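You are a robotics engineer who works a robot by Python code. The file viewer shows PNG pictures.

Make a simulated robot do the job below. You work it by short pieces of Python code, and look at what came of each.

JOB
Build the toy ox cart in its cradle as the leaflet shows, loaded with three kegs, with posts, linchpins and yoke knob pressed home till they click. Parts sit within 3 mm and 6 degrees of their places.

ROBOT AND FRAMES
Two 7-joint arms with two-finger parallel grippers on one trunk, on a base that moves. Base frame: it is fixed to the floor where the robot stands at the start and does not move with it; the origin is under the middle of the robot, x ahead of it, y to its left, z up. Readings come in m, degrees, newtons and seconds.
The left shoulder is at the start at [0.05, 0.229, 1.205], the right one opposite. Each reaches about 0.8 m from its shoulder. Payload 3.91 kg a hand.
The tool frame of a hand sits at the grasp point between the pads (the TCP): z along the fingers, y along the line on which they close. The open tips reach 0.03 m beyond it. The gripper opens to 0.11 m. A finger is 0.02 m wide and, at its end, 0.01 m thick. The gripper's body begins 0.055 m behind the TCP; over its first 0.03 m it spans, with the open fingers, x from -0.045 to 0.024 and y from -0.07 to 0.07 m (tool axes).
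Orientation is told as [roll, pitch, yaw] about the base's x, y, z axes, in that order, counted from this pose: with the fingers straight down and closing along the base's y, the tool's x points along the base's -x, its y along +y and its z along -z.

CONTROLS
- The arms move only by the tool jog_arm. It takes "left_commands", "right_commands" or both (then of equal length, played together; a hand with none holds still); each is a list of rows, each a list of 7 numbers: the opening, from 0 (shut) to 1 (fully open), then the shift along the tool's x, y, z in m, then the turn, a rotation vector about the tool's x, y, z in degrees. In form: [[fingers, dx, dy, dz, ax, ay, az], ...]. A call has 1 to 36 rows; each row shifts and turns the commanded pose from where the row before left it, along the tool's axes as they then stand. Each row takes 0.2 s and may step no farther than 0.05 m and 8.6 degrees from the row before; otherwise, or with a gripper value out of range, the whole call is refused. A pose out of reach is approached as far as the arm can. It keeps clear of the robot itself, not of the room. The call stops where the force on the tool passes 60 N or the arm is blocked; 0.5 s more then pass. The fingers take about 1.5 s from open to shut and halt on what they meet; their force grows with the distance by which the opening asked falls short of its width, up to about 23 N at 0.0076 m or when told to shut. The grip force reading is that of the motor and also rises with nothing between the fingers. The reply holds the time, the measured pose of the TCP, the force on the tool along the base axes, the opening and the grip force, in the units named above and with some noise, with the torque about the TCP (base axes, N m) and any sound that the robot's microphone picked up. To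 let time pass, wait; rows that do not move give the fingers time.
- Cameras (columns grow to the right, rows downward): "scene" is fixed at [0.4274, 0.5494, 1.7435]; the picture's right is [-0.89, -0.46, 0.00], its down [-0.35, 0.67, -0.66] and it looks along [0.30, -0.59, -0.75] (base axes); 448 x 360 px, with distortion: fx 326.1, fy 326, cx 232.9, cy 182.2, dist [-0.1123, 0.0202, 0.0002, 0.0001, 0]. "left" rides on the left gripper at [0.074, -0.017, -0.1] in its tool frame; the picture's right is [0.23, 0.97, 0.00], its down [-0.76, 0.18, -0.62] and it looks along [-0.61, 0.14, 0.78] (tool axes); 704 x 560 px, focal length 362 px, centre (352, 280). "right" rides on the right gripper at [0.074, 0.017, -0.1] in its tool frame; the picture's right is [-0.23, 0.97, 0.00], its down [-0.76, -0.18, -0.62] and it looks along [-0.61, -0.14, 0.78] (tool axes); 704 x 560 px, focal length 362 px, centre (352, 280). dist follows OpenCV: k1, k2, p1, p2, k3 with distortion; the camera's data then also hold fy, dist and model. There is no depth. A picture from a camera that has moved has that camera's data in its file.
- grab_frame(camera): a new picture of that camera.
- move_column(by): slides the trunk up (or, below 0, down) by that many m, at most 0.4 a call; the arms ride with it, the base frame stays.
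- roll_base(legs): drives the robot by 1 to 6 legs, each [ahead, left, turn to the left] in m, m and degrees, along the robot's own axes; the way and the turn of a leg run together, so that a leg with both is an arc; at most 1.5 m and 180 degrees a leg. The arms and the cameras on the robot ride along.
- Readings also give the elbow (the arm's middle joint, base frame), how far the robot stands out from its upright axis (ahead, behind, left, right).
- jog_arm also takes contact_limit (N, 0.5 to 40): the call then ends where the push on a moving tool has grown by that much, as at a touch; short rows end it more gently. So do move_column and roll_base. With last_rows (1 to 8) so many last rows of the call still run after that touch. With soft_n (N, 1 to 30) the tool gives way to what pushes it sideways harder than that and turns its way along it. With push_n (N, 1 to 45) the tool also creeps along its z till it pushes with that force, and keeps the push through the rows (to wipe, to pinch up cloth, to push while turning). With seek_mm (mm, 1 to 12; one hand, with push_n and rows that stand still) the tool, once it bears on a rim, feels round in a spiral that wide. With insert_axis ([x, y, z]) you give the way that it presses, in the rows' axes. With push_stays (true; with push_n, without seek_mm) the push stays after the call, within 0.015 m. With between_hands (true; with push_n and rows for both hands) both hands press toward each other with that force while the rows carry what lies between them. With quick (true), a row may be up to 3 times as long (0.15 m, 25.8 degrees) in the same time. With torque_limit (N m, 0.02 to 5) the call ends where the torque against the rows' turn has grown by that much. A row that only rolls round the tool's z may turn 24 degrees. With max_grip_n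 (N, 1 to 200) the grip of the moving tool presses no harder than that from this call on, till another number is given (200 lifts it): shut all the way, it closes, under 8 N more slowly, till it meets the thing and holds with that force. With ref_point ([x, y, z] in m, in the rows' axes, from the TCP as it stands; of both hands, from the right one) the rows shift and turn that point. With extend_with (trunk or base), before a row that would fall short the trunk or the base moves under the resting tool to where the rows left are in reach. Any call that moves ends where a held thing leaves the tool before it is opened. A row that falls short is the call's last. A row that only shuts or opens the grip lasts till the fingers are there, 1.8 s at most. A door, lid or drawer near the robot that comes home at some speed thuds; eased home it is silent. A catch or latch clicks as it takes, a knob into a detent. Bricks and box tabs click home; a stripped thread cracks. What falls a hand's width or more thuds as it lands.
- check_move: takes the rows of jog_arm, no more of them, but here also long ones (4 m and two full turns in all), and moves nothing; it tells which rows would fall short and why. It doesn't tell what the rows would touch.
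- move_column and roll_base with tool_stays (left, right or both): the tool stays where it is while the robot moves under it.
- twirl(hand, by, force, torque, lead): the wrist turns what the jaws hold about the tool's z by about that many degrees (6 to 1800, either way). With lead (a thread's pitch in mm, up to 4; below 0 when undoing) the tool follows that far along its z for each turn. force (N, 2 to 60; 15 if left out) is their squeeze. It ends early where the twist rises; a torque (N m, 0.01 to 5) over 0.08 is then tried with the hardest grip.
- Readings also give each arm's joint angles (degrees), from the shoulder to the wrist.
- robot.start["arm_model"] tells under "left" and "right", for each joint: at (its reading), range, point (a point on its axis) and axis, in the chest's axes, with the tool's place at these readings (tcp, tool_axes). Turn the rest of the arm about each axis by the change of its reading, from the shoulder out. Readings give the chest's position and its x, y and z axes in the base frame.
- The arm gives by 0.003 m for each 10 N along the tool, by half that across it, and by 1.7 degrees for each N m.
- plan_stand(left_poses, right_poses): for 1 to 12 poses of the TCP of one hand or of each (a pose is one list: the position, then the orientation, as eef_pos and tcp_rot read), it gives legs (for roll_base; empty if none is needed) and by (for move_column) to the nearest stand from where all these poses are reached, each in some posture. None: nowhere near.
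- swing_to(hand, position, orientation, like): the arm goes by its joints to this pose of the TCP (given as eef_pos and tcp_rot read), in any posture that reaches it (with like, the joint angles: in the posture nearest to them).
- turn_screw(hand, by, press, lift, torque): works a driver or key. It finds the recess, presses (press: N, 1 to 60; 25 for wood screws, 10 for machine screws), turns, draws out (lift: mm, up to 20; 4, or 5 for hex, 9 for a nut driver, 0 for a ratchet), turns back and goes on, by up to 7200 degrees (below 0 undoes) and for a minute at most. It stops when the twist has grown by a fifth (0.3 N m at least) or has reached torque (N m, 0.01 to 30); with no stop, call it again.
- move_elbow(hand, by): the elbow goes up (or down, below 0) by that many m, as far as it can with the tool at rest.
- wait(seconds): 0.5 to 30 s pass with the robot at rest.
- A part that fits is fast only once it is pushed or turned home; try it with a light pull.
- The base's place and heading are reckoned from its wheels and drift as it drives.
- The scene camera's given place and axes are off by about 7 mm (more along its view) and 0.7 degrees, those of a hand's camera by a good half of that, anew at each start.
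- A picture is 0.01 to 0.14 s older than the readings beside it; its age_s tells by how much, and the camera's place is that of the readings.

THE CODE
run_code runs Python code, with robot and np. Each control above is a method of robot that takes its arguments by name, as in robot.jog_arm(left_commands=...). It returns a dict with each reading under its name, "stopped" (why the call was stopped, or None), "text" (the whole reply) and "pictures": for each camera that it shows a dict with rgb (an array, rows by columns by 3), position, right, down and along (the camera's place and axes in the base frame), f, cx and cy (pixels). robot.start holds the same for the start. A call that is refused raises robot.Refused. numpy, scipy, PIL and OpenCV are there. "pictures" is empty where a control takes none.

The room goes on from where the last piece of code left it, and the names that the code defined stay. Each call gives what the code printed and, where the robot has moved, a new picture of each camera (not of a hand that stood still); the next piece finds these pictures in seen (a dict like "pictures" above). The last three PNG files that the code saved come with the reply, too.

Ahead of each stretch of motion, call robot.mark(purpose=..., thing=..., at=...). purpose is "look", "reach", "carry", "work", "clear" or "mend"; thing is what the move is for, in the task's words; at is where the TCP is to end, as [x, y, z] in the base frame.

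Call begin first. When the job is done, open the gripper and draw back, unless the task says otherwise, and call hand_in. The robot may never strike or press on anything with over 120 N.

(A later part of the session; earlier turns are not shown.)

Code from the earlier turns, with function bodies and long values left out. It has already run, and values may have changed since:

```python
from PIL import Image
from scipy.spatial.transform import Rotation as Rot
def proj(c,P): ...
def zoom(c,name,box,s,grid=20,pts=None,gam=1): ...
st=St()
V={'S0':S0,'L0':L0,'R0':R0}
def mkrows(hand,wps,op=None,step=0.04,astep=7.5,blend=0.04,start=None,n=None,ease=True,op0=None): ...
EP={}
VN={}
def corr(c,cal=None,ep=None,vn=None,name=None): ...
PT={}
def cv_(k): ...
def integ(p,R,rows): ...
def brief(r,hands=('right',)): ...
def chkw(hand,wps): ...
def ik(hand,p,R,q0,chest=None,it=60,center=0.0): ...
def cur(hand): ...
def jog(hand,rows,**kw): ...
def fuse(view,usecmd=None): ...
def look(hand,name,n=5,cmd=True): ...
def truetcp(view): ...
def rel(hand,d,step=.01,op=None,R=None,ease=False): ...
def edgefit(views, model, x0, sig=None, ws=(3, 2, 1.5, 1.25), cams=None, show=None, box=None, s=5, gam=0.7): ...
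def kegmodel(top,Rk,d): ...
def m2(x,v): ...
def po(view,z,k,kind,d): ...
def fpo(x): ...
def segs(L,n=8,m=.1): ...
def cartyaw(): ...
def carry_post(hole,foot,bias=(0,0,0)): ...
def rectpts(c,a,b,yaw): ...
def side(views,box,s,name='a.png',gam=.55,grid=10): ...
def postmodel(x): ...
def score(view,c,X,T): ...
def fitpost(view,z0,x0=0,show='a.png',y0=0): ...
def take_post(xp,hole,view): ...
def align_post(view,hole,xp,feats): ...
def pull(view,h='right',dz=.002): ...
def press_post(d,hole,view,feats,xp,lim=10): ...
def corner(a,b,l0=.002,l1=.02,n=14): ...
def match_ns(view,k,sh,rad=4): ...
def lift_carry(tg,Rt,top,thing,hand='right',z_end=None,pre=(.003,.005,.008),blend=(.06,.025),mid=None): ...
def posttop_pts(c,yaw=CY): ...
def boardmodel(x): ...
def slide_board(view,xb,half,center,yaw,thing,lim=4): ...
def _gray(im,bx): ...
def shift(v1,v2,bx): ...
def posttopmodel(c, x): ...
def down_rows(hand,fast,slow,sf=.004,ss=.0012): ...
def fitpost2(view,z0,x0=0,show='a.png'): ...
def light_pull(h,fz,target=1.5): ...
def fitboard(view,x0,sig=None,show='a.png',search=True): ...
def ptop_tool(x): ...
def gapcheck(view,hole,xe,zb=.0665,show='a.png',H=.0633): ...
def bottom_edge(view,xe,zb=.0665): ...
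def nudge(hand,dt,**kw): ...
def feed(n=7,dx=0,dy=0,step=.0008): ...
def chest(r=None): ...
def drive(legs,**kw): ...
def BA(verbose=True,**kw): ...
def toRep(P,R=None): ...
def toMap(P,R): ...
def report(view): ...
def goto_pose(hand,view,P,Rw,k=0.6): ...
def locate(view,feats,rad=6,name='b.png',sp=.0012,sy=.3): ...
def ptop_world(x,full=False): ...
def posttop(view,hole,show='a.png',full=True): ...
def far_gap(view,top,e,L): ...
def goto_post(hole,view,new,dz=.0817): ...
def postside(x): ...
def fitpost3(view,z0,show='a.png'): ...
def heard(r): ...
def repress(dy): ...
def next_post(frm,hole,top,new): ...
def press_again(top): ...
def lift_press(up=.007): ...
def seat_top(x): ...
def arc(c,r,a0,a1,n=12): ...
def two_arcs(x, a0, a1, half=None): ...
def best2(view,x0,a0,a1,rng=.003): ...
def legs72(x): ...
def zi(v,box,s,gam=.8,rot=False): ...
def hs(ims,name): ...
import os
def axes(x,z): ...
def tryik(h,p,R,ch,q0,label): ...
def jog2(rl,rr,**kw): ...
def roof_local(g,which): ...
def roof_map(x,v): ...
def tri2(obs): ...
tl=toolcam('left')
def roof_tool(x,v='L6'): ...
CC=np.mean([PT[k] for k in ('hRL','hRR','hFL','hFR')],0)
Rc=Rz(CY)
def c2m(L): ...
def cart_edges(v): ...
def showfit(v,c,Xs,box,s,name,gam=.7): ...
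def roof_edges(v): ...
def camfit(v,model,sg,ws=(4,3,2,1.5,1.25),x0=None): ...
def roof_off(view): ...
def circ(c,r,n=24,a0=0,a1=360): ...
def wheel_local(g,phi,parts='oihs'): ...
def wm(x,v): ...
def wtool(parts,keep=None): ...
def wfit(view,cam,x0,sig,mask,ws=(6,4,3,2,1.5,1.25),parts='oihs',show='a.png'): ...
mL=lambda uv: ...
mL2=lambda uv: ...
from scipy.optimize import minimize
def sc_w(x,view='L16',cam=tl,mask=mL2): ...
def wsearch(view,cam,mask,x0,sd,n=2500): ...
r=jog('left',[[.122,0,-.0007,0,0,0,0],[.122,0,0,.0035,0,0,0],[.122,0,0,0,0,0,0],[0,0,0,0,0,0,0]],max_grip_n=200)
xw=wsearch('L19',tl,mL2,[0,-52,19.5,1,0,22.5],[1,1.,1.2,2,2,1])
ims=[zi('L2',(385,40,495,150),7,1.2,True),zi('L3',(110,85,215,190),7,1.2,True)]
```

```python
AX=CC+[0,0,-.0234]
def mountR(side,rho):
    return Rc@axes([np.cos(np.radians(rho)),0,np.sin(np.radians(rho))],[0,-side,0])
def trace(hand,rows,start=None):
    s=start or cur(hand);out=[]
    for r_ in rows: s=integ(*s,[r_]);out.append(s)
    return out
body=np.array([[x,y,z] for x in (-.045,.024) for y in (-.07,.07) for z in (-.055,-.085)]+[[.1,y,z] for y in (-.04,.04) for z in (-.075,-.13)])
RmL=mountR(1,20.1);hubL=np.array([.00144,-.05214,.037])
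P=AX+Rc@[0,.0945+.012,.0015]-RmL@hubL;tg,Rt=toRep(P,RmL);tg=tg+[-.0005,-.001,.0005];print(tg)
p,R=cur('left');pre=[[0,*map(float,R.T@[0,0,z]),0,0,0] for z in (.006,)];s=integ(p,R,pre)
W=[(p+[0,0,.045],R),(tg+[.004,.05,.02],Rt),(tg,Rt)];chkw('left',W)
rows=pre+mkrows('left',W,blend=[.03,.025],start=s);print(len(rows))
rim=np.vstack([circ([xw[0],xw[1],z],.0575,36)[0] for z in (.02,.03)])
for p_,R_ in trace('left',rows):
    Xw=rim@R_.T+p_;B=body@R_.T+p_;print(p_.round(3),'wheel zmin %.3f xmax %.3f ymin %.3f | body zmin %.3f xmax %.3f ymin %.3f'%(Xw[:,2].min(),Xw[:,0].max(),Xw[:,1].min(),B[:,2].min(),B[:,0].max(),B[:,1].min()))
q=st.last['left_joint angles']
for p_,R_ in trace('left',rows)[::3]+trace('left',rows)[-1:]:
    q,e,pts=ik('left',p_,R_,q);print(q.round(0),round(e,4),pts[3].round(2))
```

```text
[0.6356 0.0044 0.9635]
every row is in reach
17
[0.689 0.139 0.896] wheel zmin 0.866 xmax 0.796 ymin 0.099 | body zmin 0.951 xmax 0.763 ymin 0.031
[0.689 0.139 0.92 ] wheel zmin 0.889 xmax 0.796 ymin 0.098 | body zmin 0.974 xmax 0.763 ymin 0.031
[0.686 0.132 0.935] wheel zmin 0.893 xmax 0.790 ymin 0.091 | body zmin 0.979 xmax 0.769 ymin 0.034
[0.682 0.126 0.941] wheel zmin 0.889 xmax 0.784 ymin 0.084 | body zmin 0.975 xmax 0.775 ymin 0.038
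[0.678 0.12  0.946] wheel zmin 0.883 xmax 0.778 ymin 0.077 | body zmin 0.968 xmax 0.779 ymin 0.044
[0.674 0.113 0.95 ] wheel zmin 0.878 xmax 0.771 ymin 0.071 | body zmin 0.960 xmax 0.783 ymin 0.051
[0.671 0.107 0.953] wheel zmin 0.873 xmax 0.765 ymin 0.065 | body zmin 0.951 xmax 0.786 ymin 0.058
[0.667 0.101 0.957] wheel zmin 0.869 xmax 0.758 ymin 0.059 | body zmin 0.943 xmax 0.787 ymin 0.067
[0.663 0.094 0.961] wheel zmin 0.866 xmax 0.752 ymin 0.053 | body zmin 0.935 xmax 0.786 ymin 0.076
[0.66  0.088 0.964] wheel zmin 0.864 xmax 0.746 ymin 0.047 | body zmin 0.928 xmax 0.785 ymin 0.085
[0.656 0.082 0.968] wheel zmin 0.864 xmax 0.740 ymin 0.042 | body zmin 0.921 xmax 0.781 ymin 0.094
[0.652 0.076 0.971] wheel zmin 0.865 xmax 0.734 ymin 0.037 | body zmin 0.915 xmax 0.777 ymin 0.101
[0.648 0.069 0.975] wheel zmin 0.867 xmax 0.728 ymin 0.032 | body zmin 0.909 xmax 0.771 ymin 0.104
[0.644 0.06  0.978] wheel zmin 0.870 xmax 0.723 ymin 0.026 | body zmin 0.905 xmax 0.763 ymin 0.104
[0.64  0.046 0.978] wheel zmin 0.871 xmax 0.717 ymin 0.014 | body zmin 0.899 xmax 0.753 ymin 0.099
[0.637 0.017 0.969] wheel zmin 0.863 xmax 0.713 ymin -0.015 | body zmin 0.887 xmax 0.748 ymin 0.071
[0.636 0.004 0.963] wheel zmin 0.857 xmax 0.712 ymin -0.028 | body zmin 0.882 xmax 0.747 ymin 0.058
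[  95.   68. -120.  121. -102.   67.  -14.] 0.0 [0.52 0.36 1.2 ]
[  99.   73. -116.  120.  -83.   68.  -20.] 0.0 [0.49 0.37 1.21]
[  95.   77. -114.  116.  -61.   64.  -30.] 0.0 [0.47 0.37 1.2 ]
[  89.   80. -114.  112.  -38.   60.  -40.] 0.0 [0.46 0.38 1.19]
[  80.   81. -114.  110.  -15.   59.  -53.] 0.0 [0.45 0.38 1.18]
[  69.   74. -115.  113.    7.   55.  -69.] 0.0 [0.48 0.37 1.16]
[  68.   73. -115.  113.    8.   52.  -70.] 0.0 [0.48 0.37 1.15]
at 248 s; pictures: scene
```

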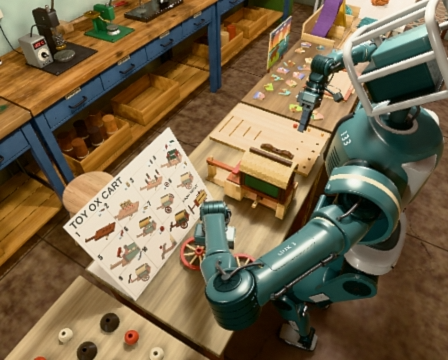

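```python
W=[(p+[0,0,.065],R),(tg+[.004,.045,.03],Rt),(tg,Rt)]
rows=pre+mkrows('left',W,blend=[.04,.025],start=s);print(len(rows),min((rim@R_.T+p_)[:,2].min() for p_,R_ in trace('left',rows)[1:-2]))
robot.mark(purpose='carry',thing='wheel',at=list(tg-[0,.05,0]))
r=jog('left',rows);brief(r,['left']);print(heard(r));look('left','L20');zoom(V['L20'],'a.png',(120,110,340,290),5,20,gam=.8)
```

```text
18 0.8769871649346097
t=251.6 stopped=None err=[-0.5 -1.5  0.1] [-0.1 -0.1  0.2]
 left p=[0.6352, 0.0023, 0.9631] rot=[90.1, 20.1, 178.5] F=[-0.5, -0.7, -0.3] T=[0.03, 0.01, 0.0] w=0.0098 g=22.5 q=[66.9, 72.2, -113.1, 112.8, 7.3, 52.2, -69.9]
 | left joints allow a turn about the tool's z of: [110.0, -250.0] chest [0.3338, -0.1532, 1.2026]
at 252 s; pictures: scene, left, a.png
```

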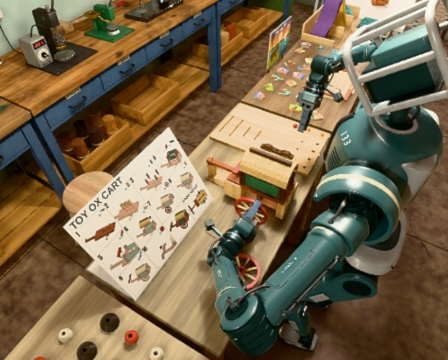

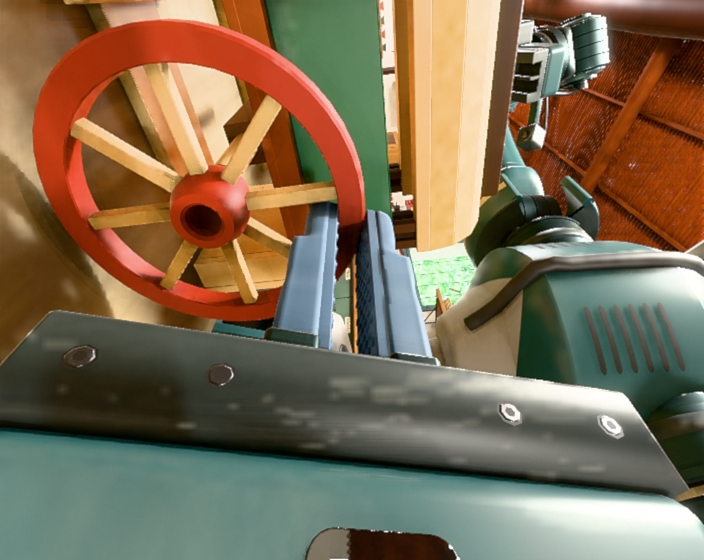

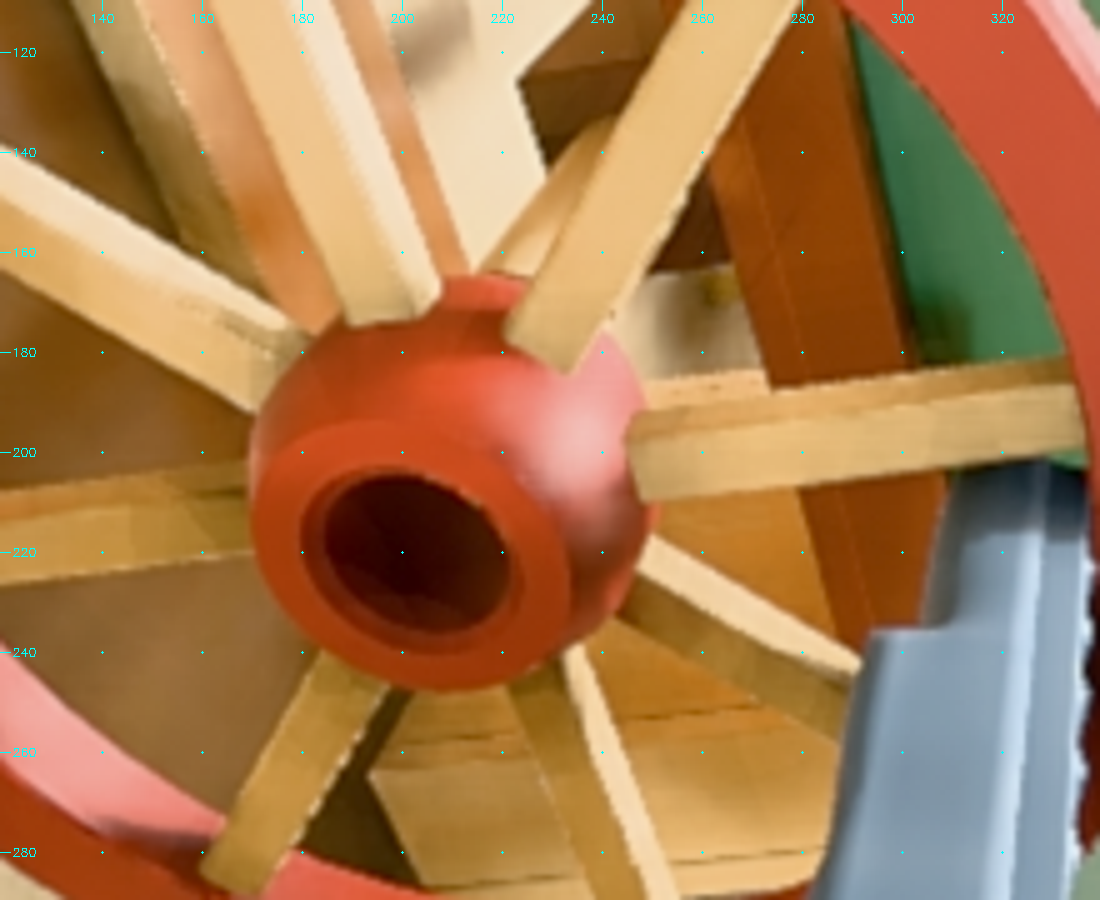

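```python
def cyl_sil(cam,A,B,r):
    o=np.array(cam['position']);d=(B-A)/np.linalg.norm(B-A);v=o-A;v-=d*(v@d);L=np.linalg.norm(v);v/=L;n=np.cross(d,v);s=r/L;c_=np.sqrt(1-s*s)
    return [np.array([A+r*(s*v+k*c_*n),B+r*(s*v+k*c_*n)]) for k in (-1,1)]
def axle_model(x,v):
    za,ra,ye,yb,hw,zb,zbed=x[:7];cam=cv_(v);m=lambda q:np.array(q,float)@Rc.T+CC
    L=cyl_sil(cam,m([0,-yb-.004,za]),m([0,-ye+.003,za]),ra)
    L+=c2m([[[-hw,-yb,zb],[hw,-yb,zb]],[[-hw,-yb,zb],[-hw,-yb,zbed-.002]],[[hw,-yb,zb],[hw,-yb,zbed-.002]],[[-.05,-.051,zbed],[-.015,-.051,zbed]],[[.015,-.051,zbed],[.04,-.051,zbed]]])
    X,T=segs(L,7,.1);a=np.radians(np.linspace(150,330,9));Xe=m(np.c_[(ra-.001)*np.cos(a),np.full(9,-ye),za+(ra-.001)*np.sin(a)]);Te=np.c_[-np.sin(a),0*a,np.cos(a)]@Rc.T
    return np.vstack([X,Xe]),np.vstack([T,Te])
for v in ('R74','R83'):
    locate(v,'axR',rad=8,name='b.png')
xa0=np.array([-.0234,.005,.0945,.0545,.009,-.032,-.014])
for i,v in enumerate(('R75','R83')):
    showfit(v,cv_(v),[(axle_model(xa0,v)[0],(0,0,255))],(365,95,465,185),7,'tmp.png',gam=1);ims[i]=np.array(Image.open('tmp.png'))
hs(ims[:2],'a.png');os.remove('tmp.png')
# earlier top views of the axle
for k in V:
    try:
        c=cv_(k);u=proj(c,PT['axL']);dist=np.linalg.norm(np.array(c['position'])-PT['axL'])
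        if 20<u[0]<684 and 15<u[1]<320 and k[0]=='R': print(k,np.round(u),round(dist,3),np.round((np.array(c['position'])-CC)@Rc,2),end='; ')
    except Exception as e: pass
```

```text
R74 true(map) [ 0.617  -0.3292  1.0711] [25.12 -0.49 -2.23] | cam [-1.1 -2.3 -0. ] [-0.02  0.09 -0.12] | read [-1.9 -2.5 -0.1] [-0.12 -0.    0.03] | cmd [-0.4 -1.9 -1.1] [-0.1   0.5   0.03]
   px residuals {'axR': [0.1, 0.0]}
R83 true(map) [ 0.6075 -0.3304  1.072 ] [26.04  0.06 -2.24] | cam [-0.1 -2.1  0.8] [ 0.02  0.01 -0.05] | read [-1.  -1.8 -1.4] [-0.14  0.05 -0.16]
   px residuals {'axR': [0.1, 0.0]}
R0 [626. 244.] 0.621 [-0.34 -0.23  0.4 ]; R6 [541.  39.] 0.183 [-0.03  0.02  0.15]; R7 [569.  46.] 0.161 [-0.03  0.02  0.12]; R10 [529. 130.] 0.196 [-0.07  0.02  0.15]; R11 [553. 150.] 0.176 [-0.07  0.02  0.13]; R14 [523. 152.] 0.206 [-0.14  0.02  0.12]; R15 [538. 186.] 0.194 [-0.14  0.02  0.09]; R25 [447. 256.] 0.227 [-0.14  0.06  0.16]; R26 [453. 273.] 0.213 [-0.14  0.06  0.14]; R26p [453. 272.] 0.213 [-0.14  0.06  0.14]; R28 [591. 231.] 0.249 [-0.14 -0.02  0.16]; R29 [610. 247.] 0.237 [-0.14 -0.02  0.14]; R29p [609. 245.] 0.238 [-0.14 -0.02  0.14]; R38 [486.  26.] 0.186 [-0.05  0.11  0.16]; R39 [486.  23.] 0.184 [-0.05  0.11  0.16]; R40 [484.  25.] 0.187 [-0.05  0.11  0.16]; R41 [482.  25.] 0.185 [-0.05  0.11  0.16]; R42 [482.  25.] 0.185 [-0.05  0.11  0.16]; R54 [538.  72.] 0.293 [-0.07 -0.02  0.25]; R55 [420. 113.] 0.255 [-0.07  0.06  0.23]; R56 [419. 114.] 0.253 [-0.07  0.06  0.22]; R57 [420. 116.] 0.247 [-0.07  0.06  0.22]; R58 [436. 147.] 0.194 [-0.07  0.06  0.16]; R59 [438. 147.] 0.194 [-0.07  0.06  0.16]; R61 [555.  81.] 0.277 [-0.07 -0.02  0.23]; R62 [556.  79.] 0.274 [-0.07 -0.02  0.22]; R63 [562.  83.] 0.268 [-0.07 -0.02  0.22]; R64 [617. 103.] 0.221 [-0.07 -0.02  0.16]; R65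 [619. 103.] 0.222 [-0.07 -0.02  0.16]; R66 [583. 219.] 0.258 [-0.14 -0.02  0.17]; R67 [583. 216.] 0.26 [-0.14 -0.02  0.17]; R74 [572.  64.] 0.397 [-0.1  -0.21  0.23]; R75 [565.  78.] 0.401 [-0.1  -0.22  0.23]; R76 [564.  79.] 0.401 [-0.1  -0.22  0.23]; R77 [565.  78.] 0.402 [-0.1  -0.22  0.23]; R78 [567.  78.] 0.402 [-0.1  -0.22  0.23]; R79 [567.  78.] 0.402 [-0.1  -0.22  0.23]; R80 [567.  79.] 0.402 [-0.1  -0.22  0.23]; R81 [567.  79.] 0.402 [-0.11 -0.22  0.23]; R82 [567.  78.] 0.402 [-0.1  -0.22  0.23]; R83 [564.  78.] 0.402 [-0.1  -0.22  0.23];
at 252 s; pictures: b.png, a.png
```

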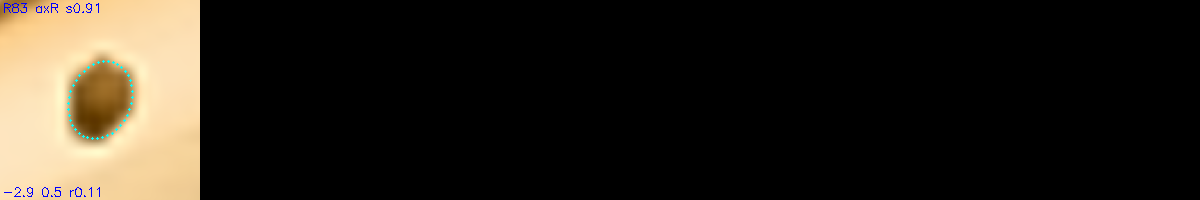

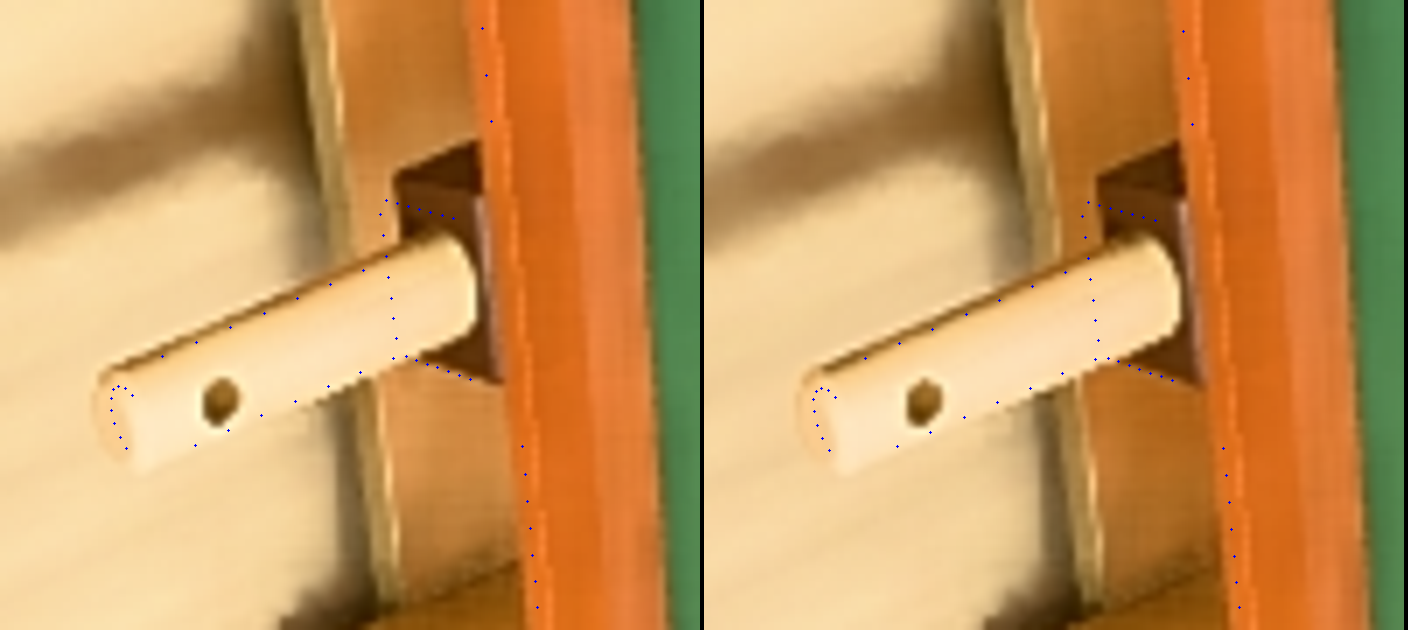

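```python
def axle_model2(x,v):
    za,ra,ye,yb,hw,zb,zbed=x[:7];cam=cv_(v);m=lambda q:np.array(q,float)@Rc.T+CC
    if v in ('R75','R83','R74'):
        L=cyl_sil(cam,m([0,-yb-.004,za]),m([0,-ye+.003,za]),ra)
        L+=c2m([[[-hw,-yb,zb],[-hw*.3,-yb,zb]],[[-hw,-yb,zb],[-hw,-yb+.008,zb]],[[hw,-yb,zb+.004],[hw,-yb,zbed-.002]]])
        X,T=segs(L,7,.1);a=np.radians(np.linspace(200,320,9));Xe=m(np.c_[(ra-.001)*np.cos(a),np.full(9,-ye),za+(ra-.001)*np.sin(a)]);Te=np.c_[-np.sin(a),0*a,np.cos(a)]@Rc.T
        return np.vstack([X,Xe]),np.vstack([T,Te])
    L=cyl_sil(cam,m([0,.072,za]),m([0,ye-.003,za]),ra);return segs(L,7,.1)
xa,sd=edgefit(['R75','R83','R6','R10','R15','R25'],axle_model2,[-.0236,.0056,.0955,.0535,.010,-.032,-.013],[.001,.0005,.001,.001,.001,.002,.001],ws=(2.5,2,1.5,1.25),show='a.png',gam=1.2);print((xa*1e3).round(2),(sd*1e3).round(2))
```

```text
[-24.01   5.94  95.94  51.78  10.58 -32.86 -13.  ] [0.13 0.06 0.65 0.2  0.13 0.33 1.  ]
at 252 s; pictures: a.png
```

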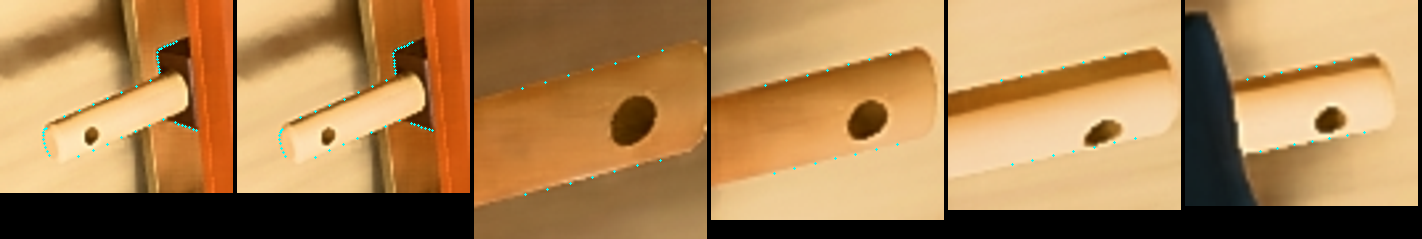

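```python
za,ra,ye=-.0240,.00595,.096;AX=CC+[0,0,za]
def side_edges(v,s,yb=.0535,hw=.0108,zb=-.035):
    cam=cv_(v);m=lambda q:np.array(q,float)@Rc.T+CC
    L=cyl_sil(cam,m([0,s*(yb+.002),za]),m([0,s*.08,za]),ra)
    L+=c2m([[[hw,s*yb,zb],[hw,s*yb,-.014]],[[-hw,s*yb,zb],[hw,s*yb,zb]],[[-hw,s*yb,zb],[-hw,s*yb,-.014]],[[hw,s*yb,zb],[hw,s*.03,zb]],
            [[-.06,s*.051,-.012],[.06,s*.051,-.012]],[[-.055,s*.043,0],[.055,s*.043,0]],[[-.055,s*.043,.049],[.055,s*.043,.049]],[[-.075,s*.051,.0633],[.075,s*.051,.0633]],[[-.0768,s*.05,0],[-.0768,s*.05,.06]],[[.0588,s*.05,0],[.0588,s*.05,.06]]])
    return segs(L,10,.05)
report('L20');showfit('L20',cv_('L20'),[(side_edges('L20',1)[0],(0,255,255))],(150,0,450,280),3.6,'a.png',gam=.8)
def bore(x,v):
    o=[circ([x[0],x[1],x[2]],x[3],20),circ([x[0],x[1],x[2]+x[5]],x[4],20),circ([x[0],x[1],x[2]],x[6],20)];return np.vstack([a for a,b in o]),np.vstack([b for a,b in o])
xb,sd=edgefit(['L19'],bore,[.0014,-.0521,.013,.0075,.0064,.001,.0103],[.001,.001,.0003,.001,.001,.001,.001],ws=(2,1.5,1.25),cams={'L19':tl},show='b.png');print((xb*1e3).round(2))
xw2=wfit('L20',tl,xw,[.003,.003,.003,.1,.1,1,3,.0001,.0001],mL2,ws=(2,1.5,1.25),show=None)
```

```text
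L20 true(map) [0.6331 0.002  0.9634] [ 90.08  20.13 178.41] | cam [-0.2 -0.3  0.2] [ 0.02 -0.03  0.11] | read [-0.1 -0.9 -0.3] [-0.02  0.03 -0.11] | cmd [0.3 1.2 0.1] [ 0.08  0.03 -0.08]
[  0.63 -52.55  12.93   7.52   6.44   1.39  11.06]
L20 rim-top centre mm [  1.2  -52.17  20.19] tilt [ 0.12 -0.06] phi 20.20 R [57.43 47.55] sd [0.12 0.1  0.26]
at 252 s; pictures: a.png, b.png
```

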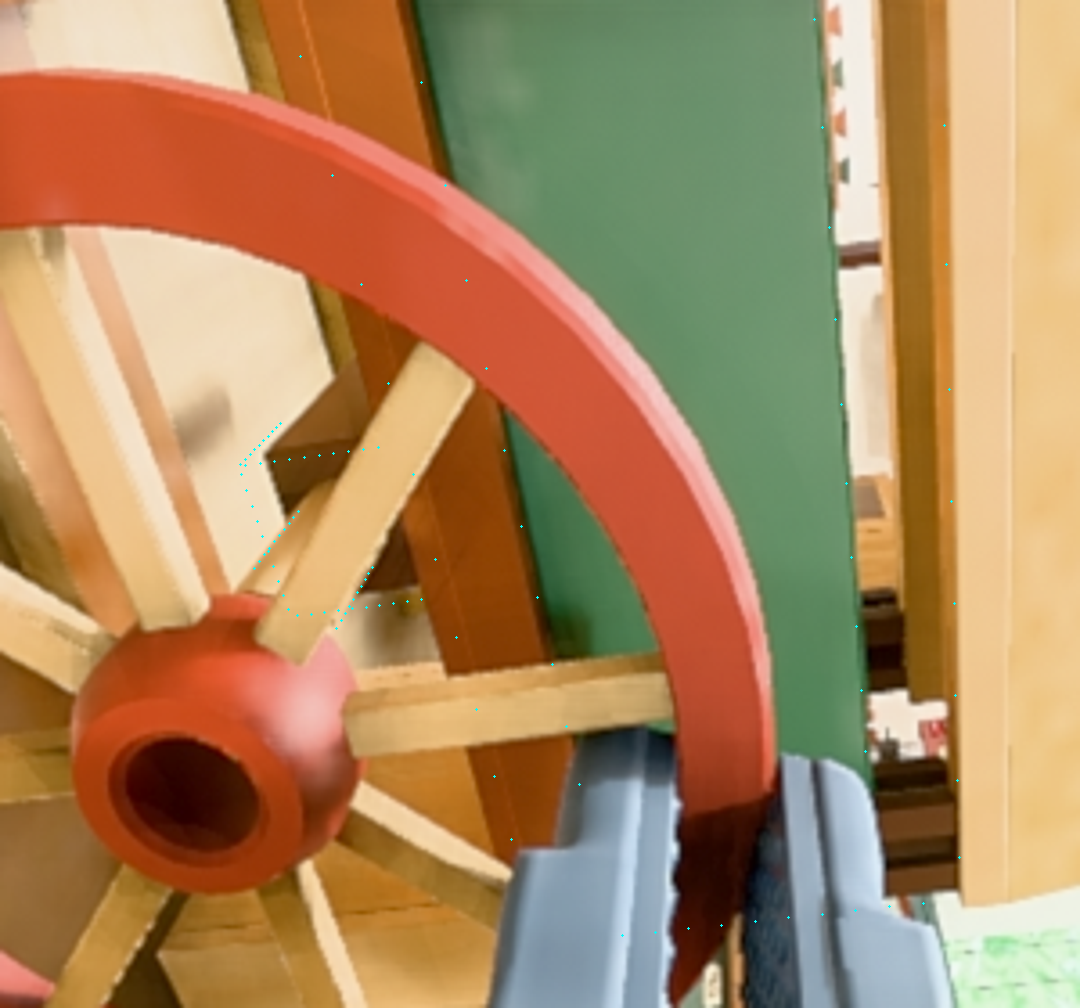

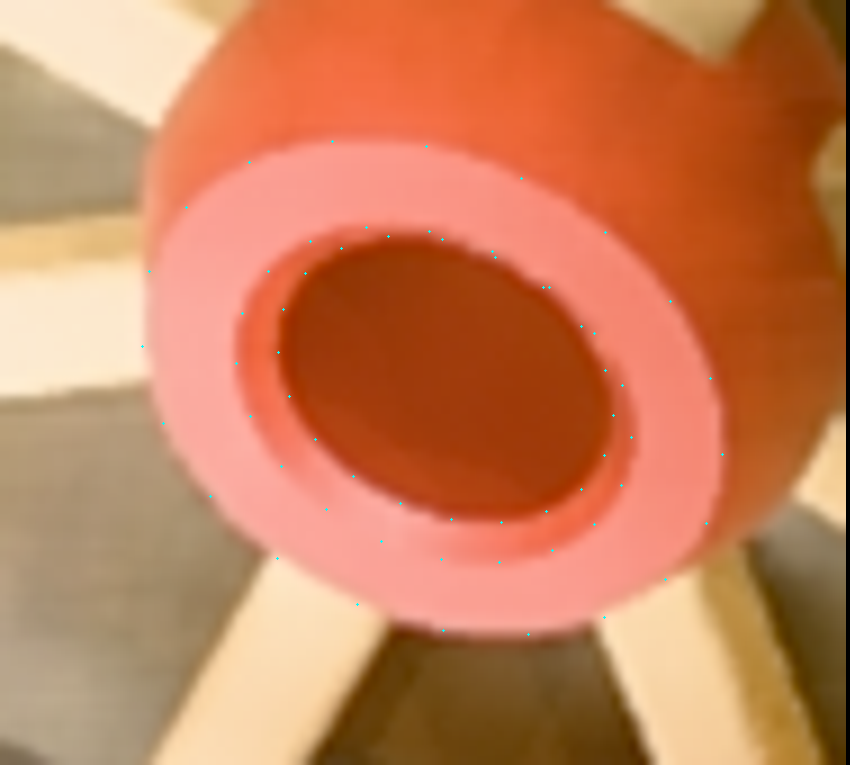

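```python
def vis_edges(v,s,yb=.052,hw=.0103,zb=-.0329):
    cam=cv_(v);m=lambda q:np.array(q,float)@Rc.T+CC
    L=cyl_sil(cam,m([0,s*.056,za]),m([0,s*.080,za]),ra);L=[min(L,key=lambda l:l[0][2])]*2
    L+=c2m([[[hw,s*yb,zb],[hw,s*yb,-.021]],[[-hw,s*yb,-.02],[-hw,s*yb,-.013]],[[hw,s*yb,zb],[hw*.2,s*yb,zb]],[[hw,s*yb,zb],[hw,s*.03,zb]],
            [[.042,s*.043,0],[.058,s*.043,0]],[[-.03,s*.043,0],[.002,s*.043,0]],[[-.04,s*.042,.049],[.055,s*.042,.049]],[[-.07,s*.051,.0633],[.045,s*.051,.0633]],[[-.0588,s*.05,.051],[-.0588,s*.05,.061]]])
    return segs(L,8,.08)
def wheel_off(v,s,xw):
    p,R=truetcp(v);Rw_=R@Rot.from_rotvec([xw[3],xw[4],0]).as_matrix();hub=p+R@xw[:3]+Rw_@[0,0,.018];d=(hub-AX)@Rc;a=Rw_[:,2]@Rc
    print('hub inner face, cart frame from axle axis mm',(d*1e3).round(2),'axis',a.round(4));return d,a
x=camfit('L20',vis_edges('L20',1),[.0015,.0015,.0015,np.radians(.15),np.radians(.15),np.radians(.25)],ws=(3,2,1.5,1.25))
showfit('L20',cv_('L20'),[(vis_edges('L20',1)[0],(0,255,255))],(150,0,450,280),3.6,'a.png',gam=.8)
d,a=wheel_off('L20',1,xw2)
```

```text
L20 true(map) [0.6324 0.0033 0.9626] [ 90.04  19.98 178.32] | cam [ 0.6 -1.6  1. ] [-0.02 -0.18  0.18] | read [ 0.6 -2.1  0.5] [-0.06 -0.12 -0.03] | cmd [ 1.  -0.1  0.9] [ 0.03 -0.12 -0.  ]
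hub inner face, cart frame from axle axis mm [ -1.82 104.3    1.57] axis [-0.0002 -1.     -0.0016]
at 252 s; pictures: a.png
```

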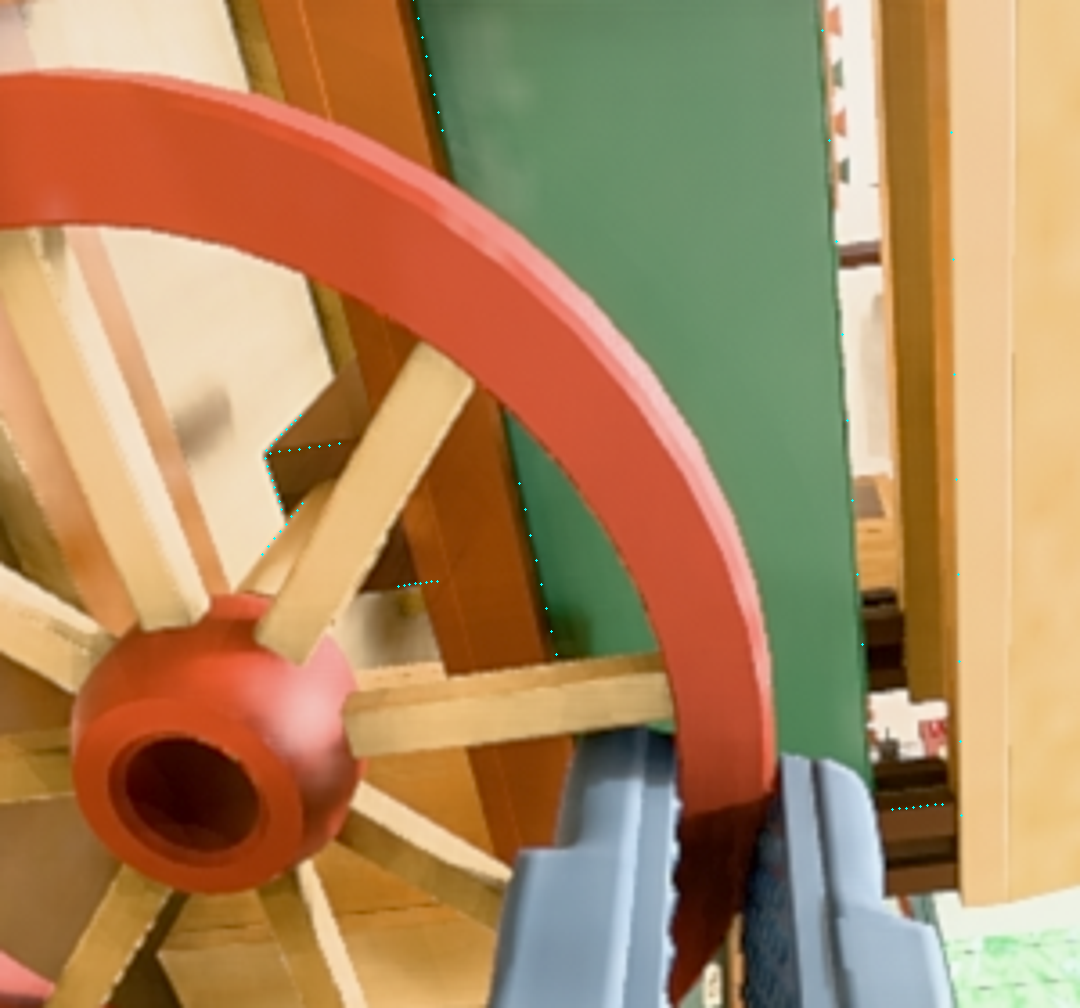

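```python
r=jog('left',rel('left',Rc@[.0018,-.005,-.0015],step=.003)+[[0,0,0,0,0,0,0]]);brief(r,['left']);look('left','L21')
x=camfit('L21',vis_edges('L21',1),[.0015,.0015,.0015,np.radians(.15),np.radians(.15),np.radians(.25)],ws=(3,2,1.5,1.25),x0=VN['L20'])
showfit('L21',cv_('L21'),[(vis_edges('L21',1)[0],(0,255,255))],(150,0,450,280),3.6,'a.png',gam=.8)
d,a=wheel_off('L21',1,xw2)
```

```text
t=252.3 stopped=None err=[ 0.4 -0.2 -0.3] [-0.1 -0.   0.2]
 left p=[0.6369, -0.0019, 0.9613] rot=[90.1, 20.1, 178.5] F=[-1.0, 1.3, -0.2] T=[-0.02, 0.02, 0.01] w=0.0098 g=23.3 q=[66.4, 71.2, -112.8, 112.7, 7.7, 51.4, -70.3]
 | left joints allow a turn about the tool's z of: [110.0, -250.0] chest [0.3339, -0.1533, 1.2026]
L21 true(map) [ 0.6333 -0.0021  0.961 ] [ 90.09  19.95 178.28] | cam [ 2.2 -0.   0.6] [-0.05 -0.2   0.2 ] | read [ 1.4 -1.   0.3] [-0.02 -0.15  0.02] | cmd [1.8 0.2 0.9] [ 0.08 -0.16  0.04]
hub inner face, cart frame from axle axis mm [-0.83 98.92  0.01] axis [-0.0011 -1.     -0.0009]
at 252 s; pictures: scene, left, a.png
```

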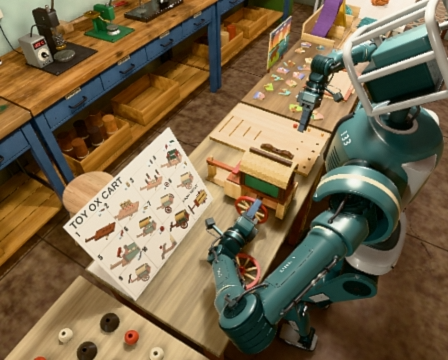

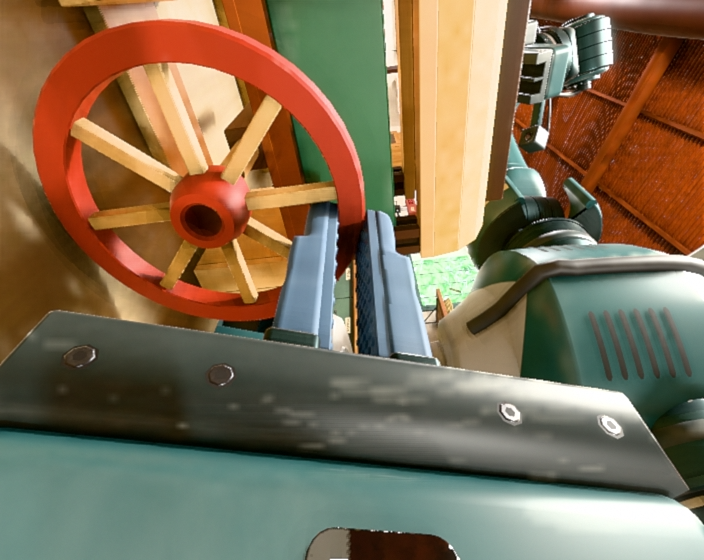

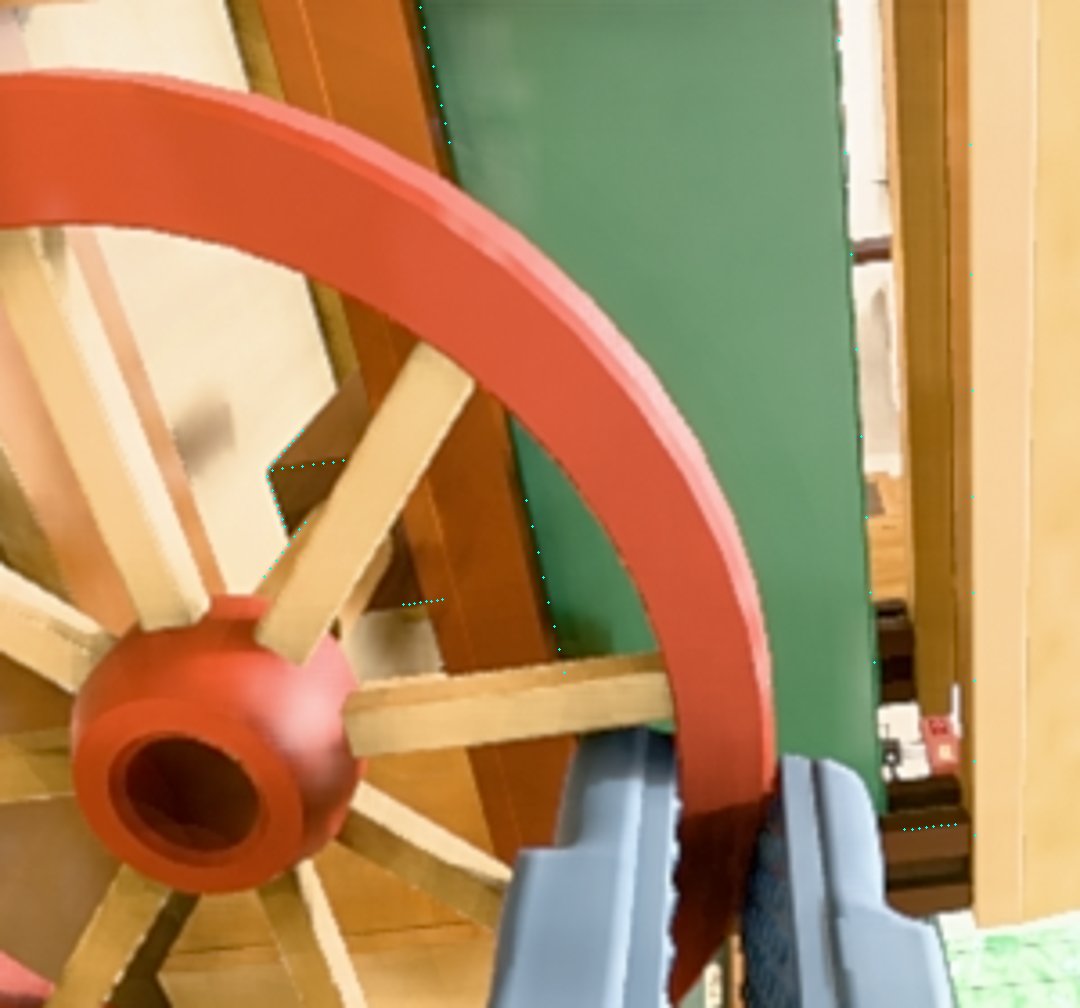

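```python
def path_rows(hand,ds,op=None):
    s=cur(hand);rows=[]
    for d_ in ds:
        row=[st.open[hand] if op is None else op,*map(float,s[1].T@np.array(d_,float)),0,0,0];rows.append(row);s=integ(*s,[row])
    return rows
ds=[Rc@[.0007,-.0012,0]]+[Rc@[0,-.0012,0]]*5+[Rc@[0,-.0025,0]]*3+[[0,0,0]]*2
r=jog('left',path_rows('left',ds),contact_limit=3);brief(r,['left']);look('left','L22')
x=camfit('L22',vis_edges('L22',1),[.0015,.0015,.0015,np.radians(.15),np.radians(.15),np.radians(.25)],ws=(3,2,1.5,1.25),x0=VN['L21'])
d,a=wheel_off('L22',1,xw2)
```

```text
t=254.4 stopped=stopped in row 8 (left hand): the force on the tool changed by as much as was asked; the commanded pose now lies on the row's line, as far along as the tool got err=[-0.1  5.7  1.2] [-0.1  0.   0.1]
 left p=[0.6372, -0.0081, 0.9619] rot=[90.0, 20.1, 178.5] F=[-0.2, -0.5, -0.9] T=[0.0, 0.0, -0.03] w=0.0098 g=22.8 q=[66.0, 70.4, -112.3, 113.0, 8.0, 50.3, -70.5]
 | left joints allow a turn about the tool's z of: [110.0, -260.0]
 | stopped in row 8 (left hand): the force on the tool changed by as much as was asked; the commanded pose now lies on the row's line, as far along as the tool got chest [0.3339, -0.1533, 1.2026]
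L22 true(map) [ 0.6356 -0.0067  0.9628] [ 90.05  20.11 178.22] | cam [-0.4 -4.2  0.4] [-0.01  0.04  0.24] | read [-0.7 -2.6 -0.9] [0.05 0.01 0.1 ] | cmd [-0.4 -4.2  0.4] [-0.01  0.04  0.24]
hub inner face, cart frame from axle axis mm [ 1.73 94.42  1.78] axis [-0.002  -1.     -0.0015]
at 254 s; pictures: scene, left
```

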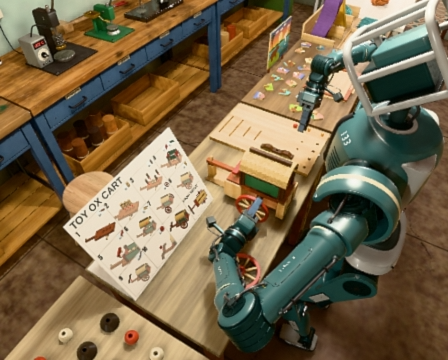

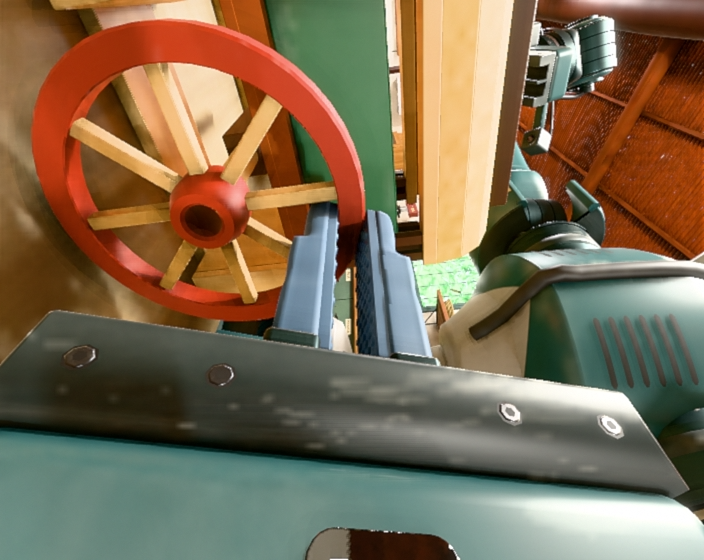

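```python
ims=[]
for v in ('L20','L21','L22'):
    showfit(v,cv_(v),[(vis_edges(v,1)[0],(0,255,255))],(205,105,305,205),5,'tmp.png',gam=.8);ims.append(np.array(Image.open('tmp.png')))
hs(ims,'a.png');os.remove('tmp.png')
showfit('L22',cv_('L22'),[(vis_edges('L22',1)[0],(0,255,255))],(150,0,450,280),3.6,'b.png',gam=.8)
xw3=wfit('L22',tl,xw2,[.003,.003,.003,.1,.1,1,3,.0001,.0001],mL2,ws=(2,1.5,1.25),show=None);print(r['text'])
```

```text
L22 rim-top centre mm [  1.28 -52.13  19.88] tilt [ 0.42 -0.08] phi 20.13 R [57.4  47.56] sd [0.12 0.09 0.26]
time: 254.4
left_eef_pos: [0.6372, -0.0081, 0.9619]
left_tcp_rot: [90.0, 20.1, 178.5]
left_ft_force: [-0.2, -0.5, -0.9]
left_ft_torque: [0.0, 0.0, -0.03]
left_gripper_width: 0.0098
left_finger_force: 22.8
left_joint angles: [66.0, 70.4, -112.3, 113.0, 8.0, 50.3, -70.5]
left_elbow: [0.4887, 0.3646, 1.145]
right_eef_pos: [0.6099, -0.3311, 1.0705]
right_tcp_rot: [25.9, 0.1, -2.2]
right_ft_force: [-0.2, 1.2, -0.2]
right_ft_torque: [0.01, -0.04, -0.05]
right_gripper_width: 0.0307
right_finger_force: 0.2
right_joint angles: [99.8, 77.8, -89.8, 143.7, -71.0, 69.9, -112.6]
right_elbow: [0.471, -0.6805, 1.2155]
left joints allow a turn about the tool's z of: [110.0, -260.0]
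trunk travel left (down, up): [-0.423, 0.08]
robot x, y, heading: [0.333, -0.1553, 0.2]
stands out: [0.407, 0.295, 0.582, 0.586]
chest position: [0.3339, -0.1533, 1.2026]
chest axes: [[1.0, 0.0046, 0.0], [-0.0046, 1.0, 0.0001], [0.0, -0.0001, 1.0]]
stopped in row 8 (left hand): the force on the tool changed by as much as was asked; the commanded pose now lies on the row's line, as far along as the tool got
at 254 s; pictures: a.png, b.png
```

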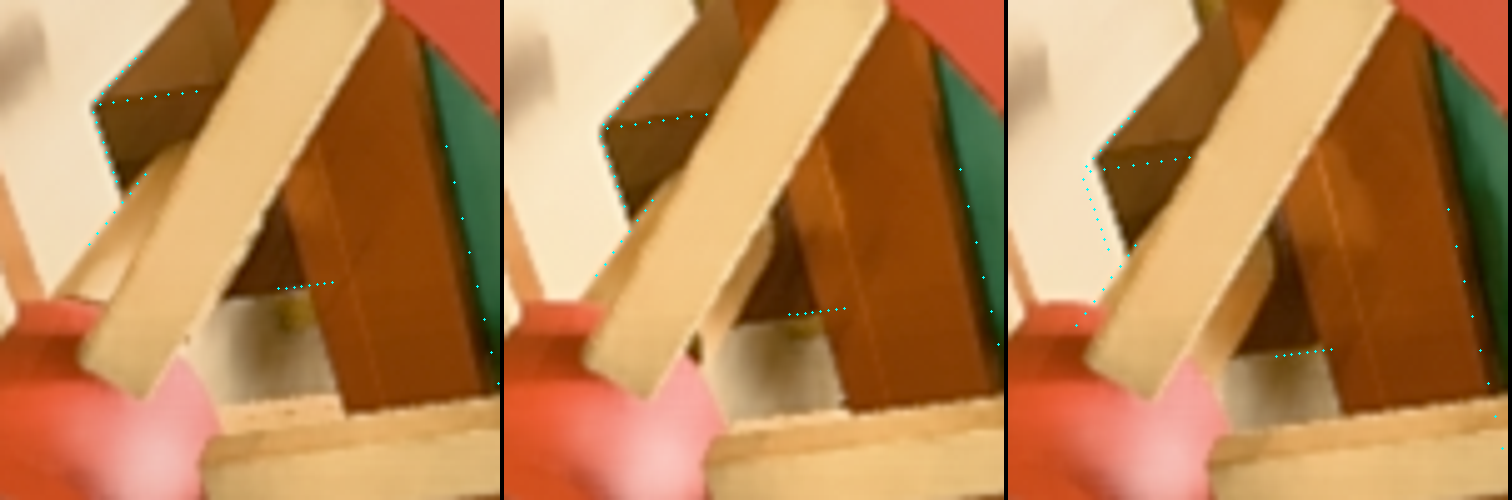

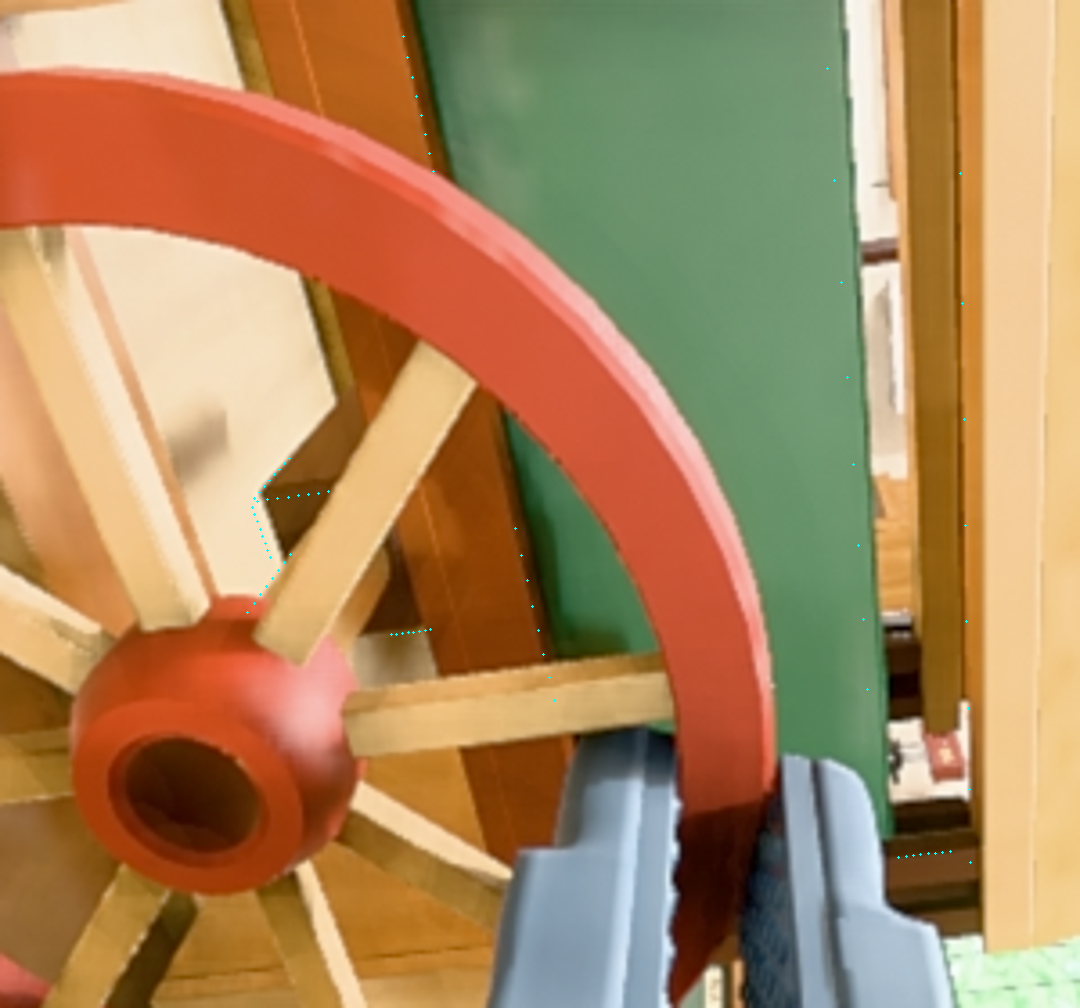

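```python
def vis_edges2(v,s,yb=.052,hw=.0103,zb=-.0329):
    cam=cv_(v);m=lambda q:np.array(q,float)@Rc.T+CC
    L=cyl_sil(cam,m([0,s*.057,za]),m([0,s*.072,za]),ra);L=[max(L,key=lambda l:l[0][2])]*2
    L+=c2m([[[hw,s*yb,zb],[hw,s*yb,-.024]],[[-hw,s*yb,-.02],[-hw,s*yb,-.013]],[[hw,s*yb,zb],[hw*.2,s*yb,zb]],[[hw,s*yb,zb],[hw,s*.03,zb]],
            [[.045,s*.043,0],[.058,s*.043,0]],[[-.02,s*.043,0],[.005,s*.043,0]],[[-.04,s*.042,.049],[.055,s*.042,.049]],[[-.07,s*.051,.0633],[.045,s*.051,.0633]],[[-.0588,s*.05,.051],[-.0588,s*.05,.061]]])
    return segs(L,8,.08)
def camsearch(v,model,sd=(.0015,.0015,.001),n=1500,x0=None):
    c=V[v];X,T=model;rg=np.random.default_rng(0);x0=np.zeros(6) if x0 is None else np.array(x0)
    f=lambda t:-score(v,corr(c,ep=EP.get(c['ep']),vn=x0+np.r_[t*1e-3,0,0,0]),X,T)
    res=sorted([(f(t),tuple(t)) for t in rg.normal(size=(n,3))*np.array(sd)*1e3])
    out=[minimize(f,t,method='Nelder-Mead',options=dict(initial_simplex=np.vstack([t,t+np.eye(3)*.4]),maxfev=200)) for s_,t in res[:4]];o=min(out,key=lambda o:o.fun);print('score %.2f'%o.fun,o.x.round(2))
    return x0+np.r_[o.x*1e-3,0,0,0]
SG2=[.0015,.0015,.0015,np.radians(.15),np.radians(.15),np.radians(.25)]
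ims=[]
for v in ('L21','L22'):
    VN.pop(v,None);mdl=vis_edges2(v,1);x=camsearch(v,mdl);camfit(v,mdl,SG2,ws=(1.5,1.25),x0=x);d,a=wheel_off(v,1,xw3 if v=='L22' else xw2)
    showfit(v,cv_(v),[(mdl[0],(0,255,255))],(205,60,435,260),3.2,'tmp.png',gam=.8);ims.append(np.array(Image.open('tmp.png')))
hs(ims,'a.png');os.remove('tmp.png')
```

```text
score -7.54 [-2.24 -0.03 -0.8 ]
L21 true(map) [ 0.6331 -0.0021  0.9611] [ 90.05  19.94 178.35] | cam [ 2.4 -0.   0.5] [-0.09 -0.2   0.11] | read [ 1.6 -1.   0.2] [-0.06 -0.16 -0.07] | cmd [2.  0.2 0.9] [ 0.04 -0.16 -0.04]
hub inner face, cart frame from axle axis mm [-0.97 98.97  0.05] axis [ 0.0004 -1.     -0.0015]
score -7.14 [-1.58  1.55 -2.41]
L22 true(map) [ 0.6339 -0.0085  0.9606] [ 89.92  19.94 178.3 ] | cam [ 1.4 -2.3  2.6] [-0.14 -0.13  0.12] | read [ 1.1 -0.7  1.3] [-0.08 -0.16 -0.02] | cmd [ 1.4 -2.3  2.6] [-0.14 -0.13  0.12]
hub inner face, cart frame from axle axis mm [ 0.04 92.95 -0.52] axis [ 0.0016 -1.     -0.0087]
at 254 s; pictures: a.png
```

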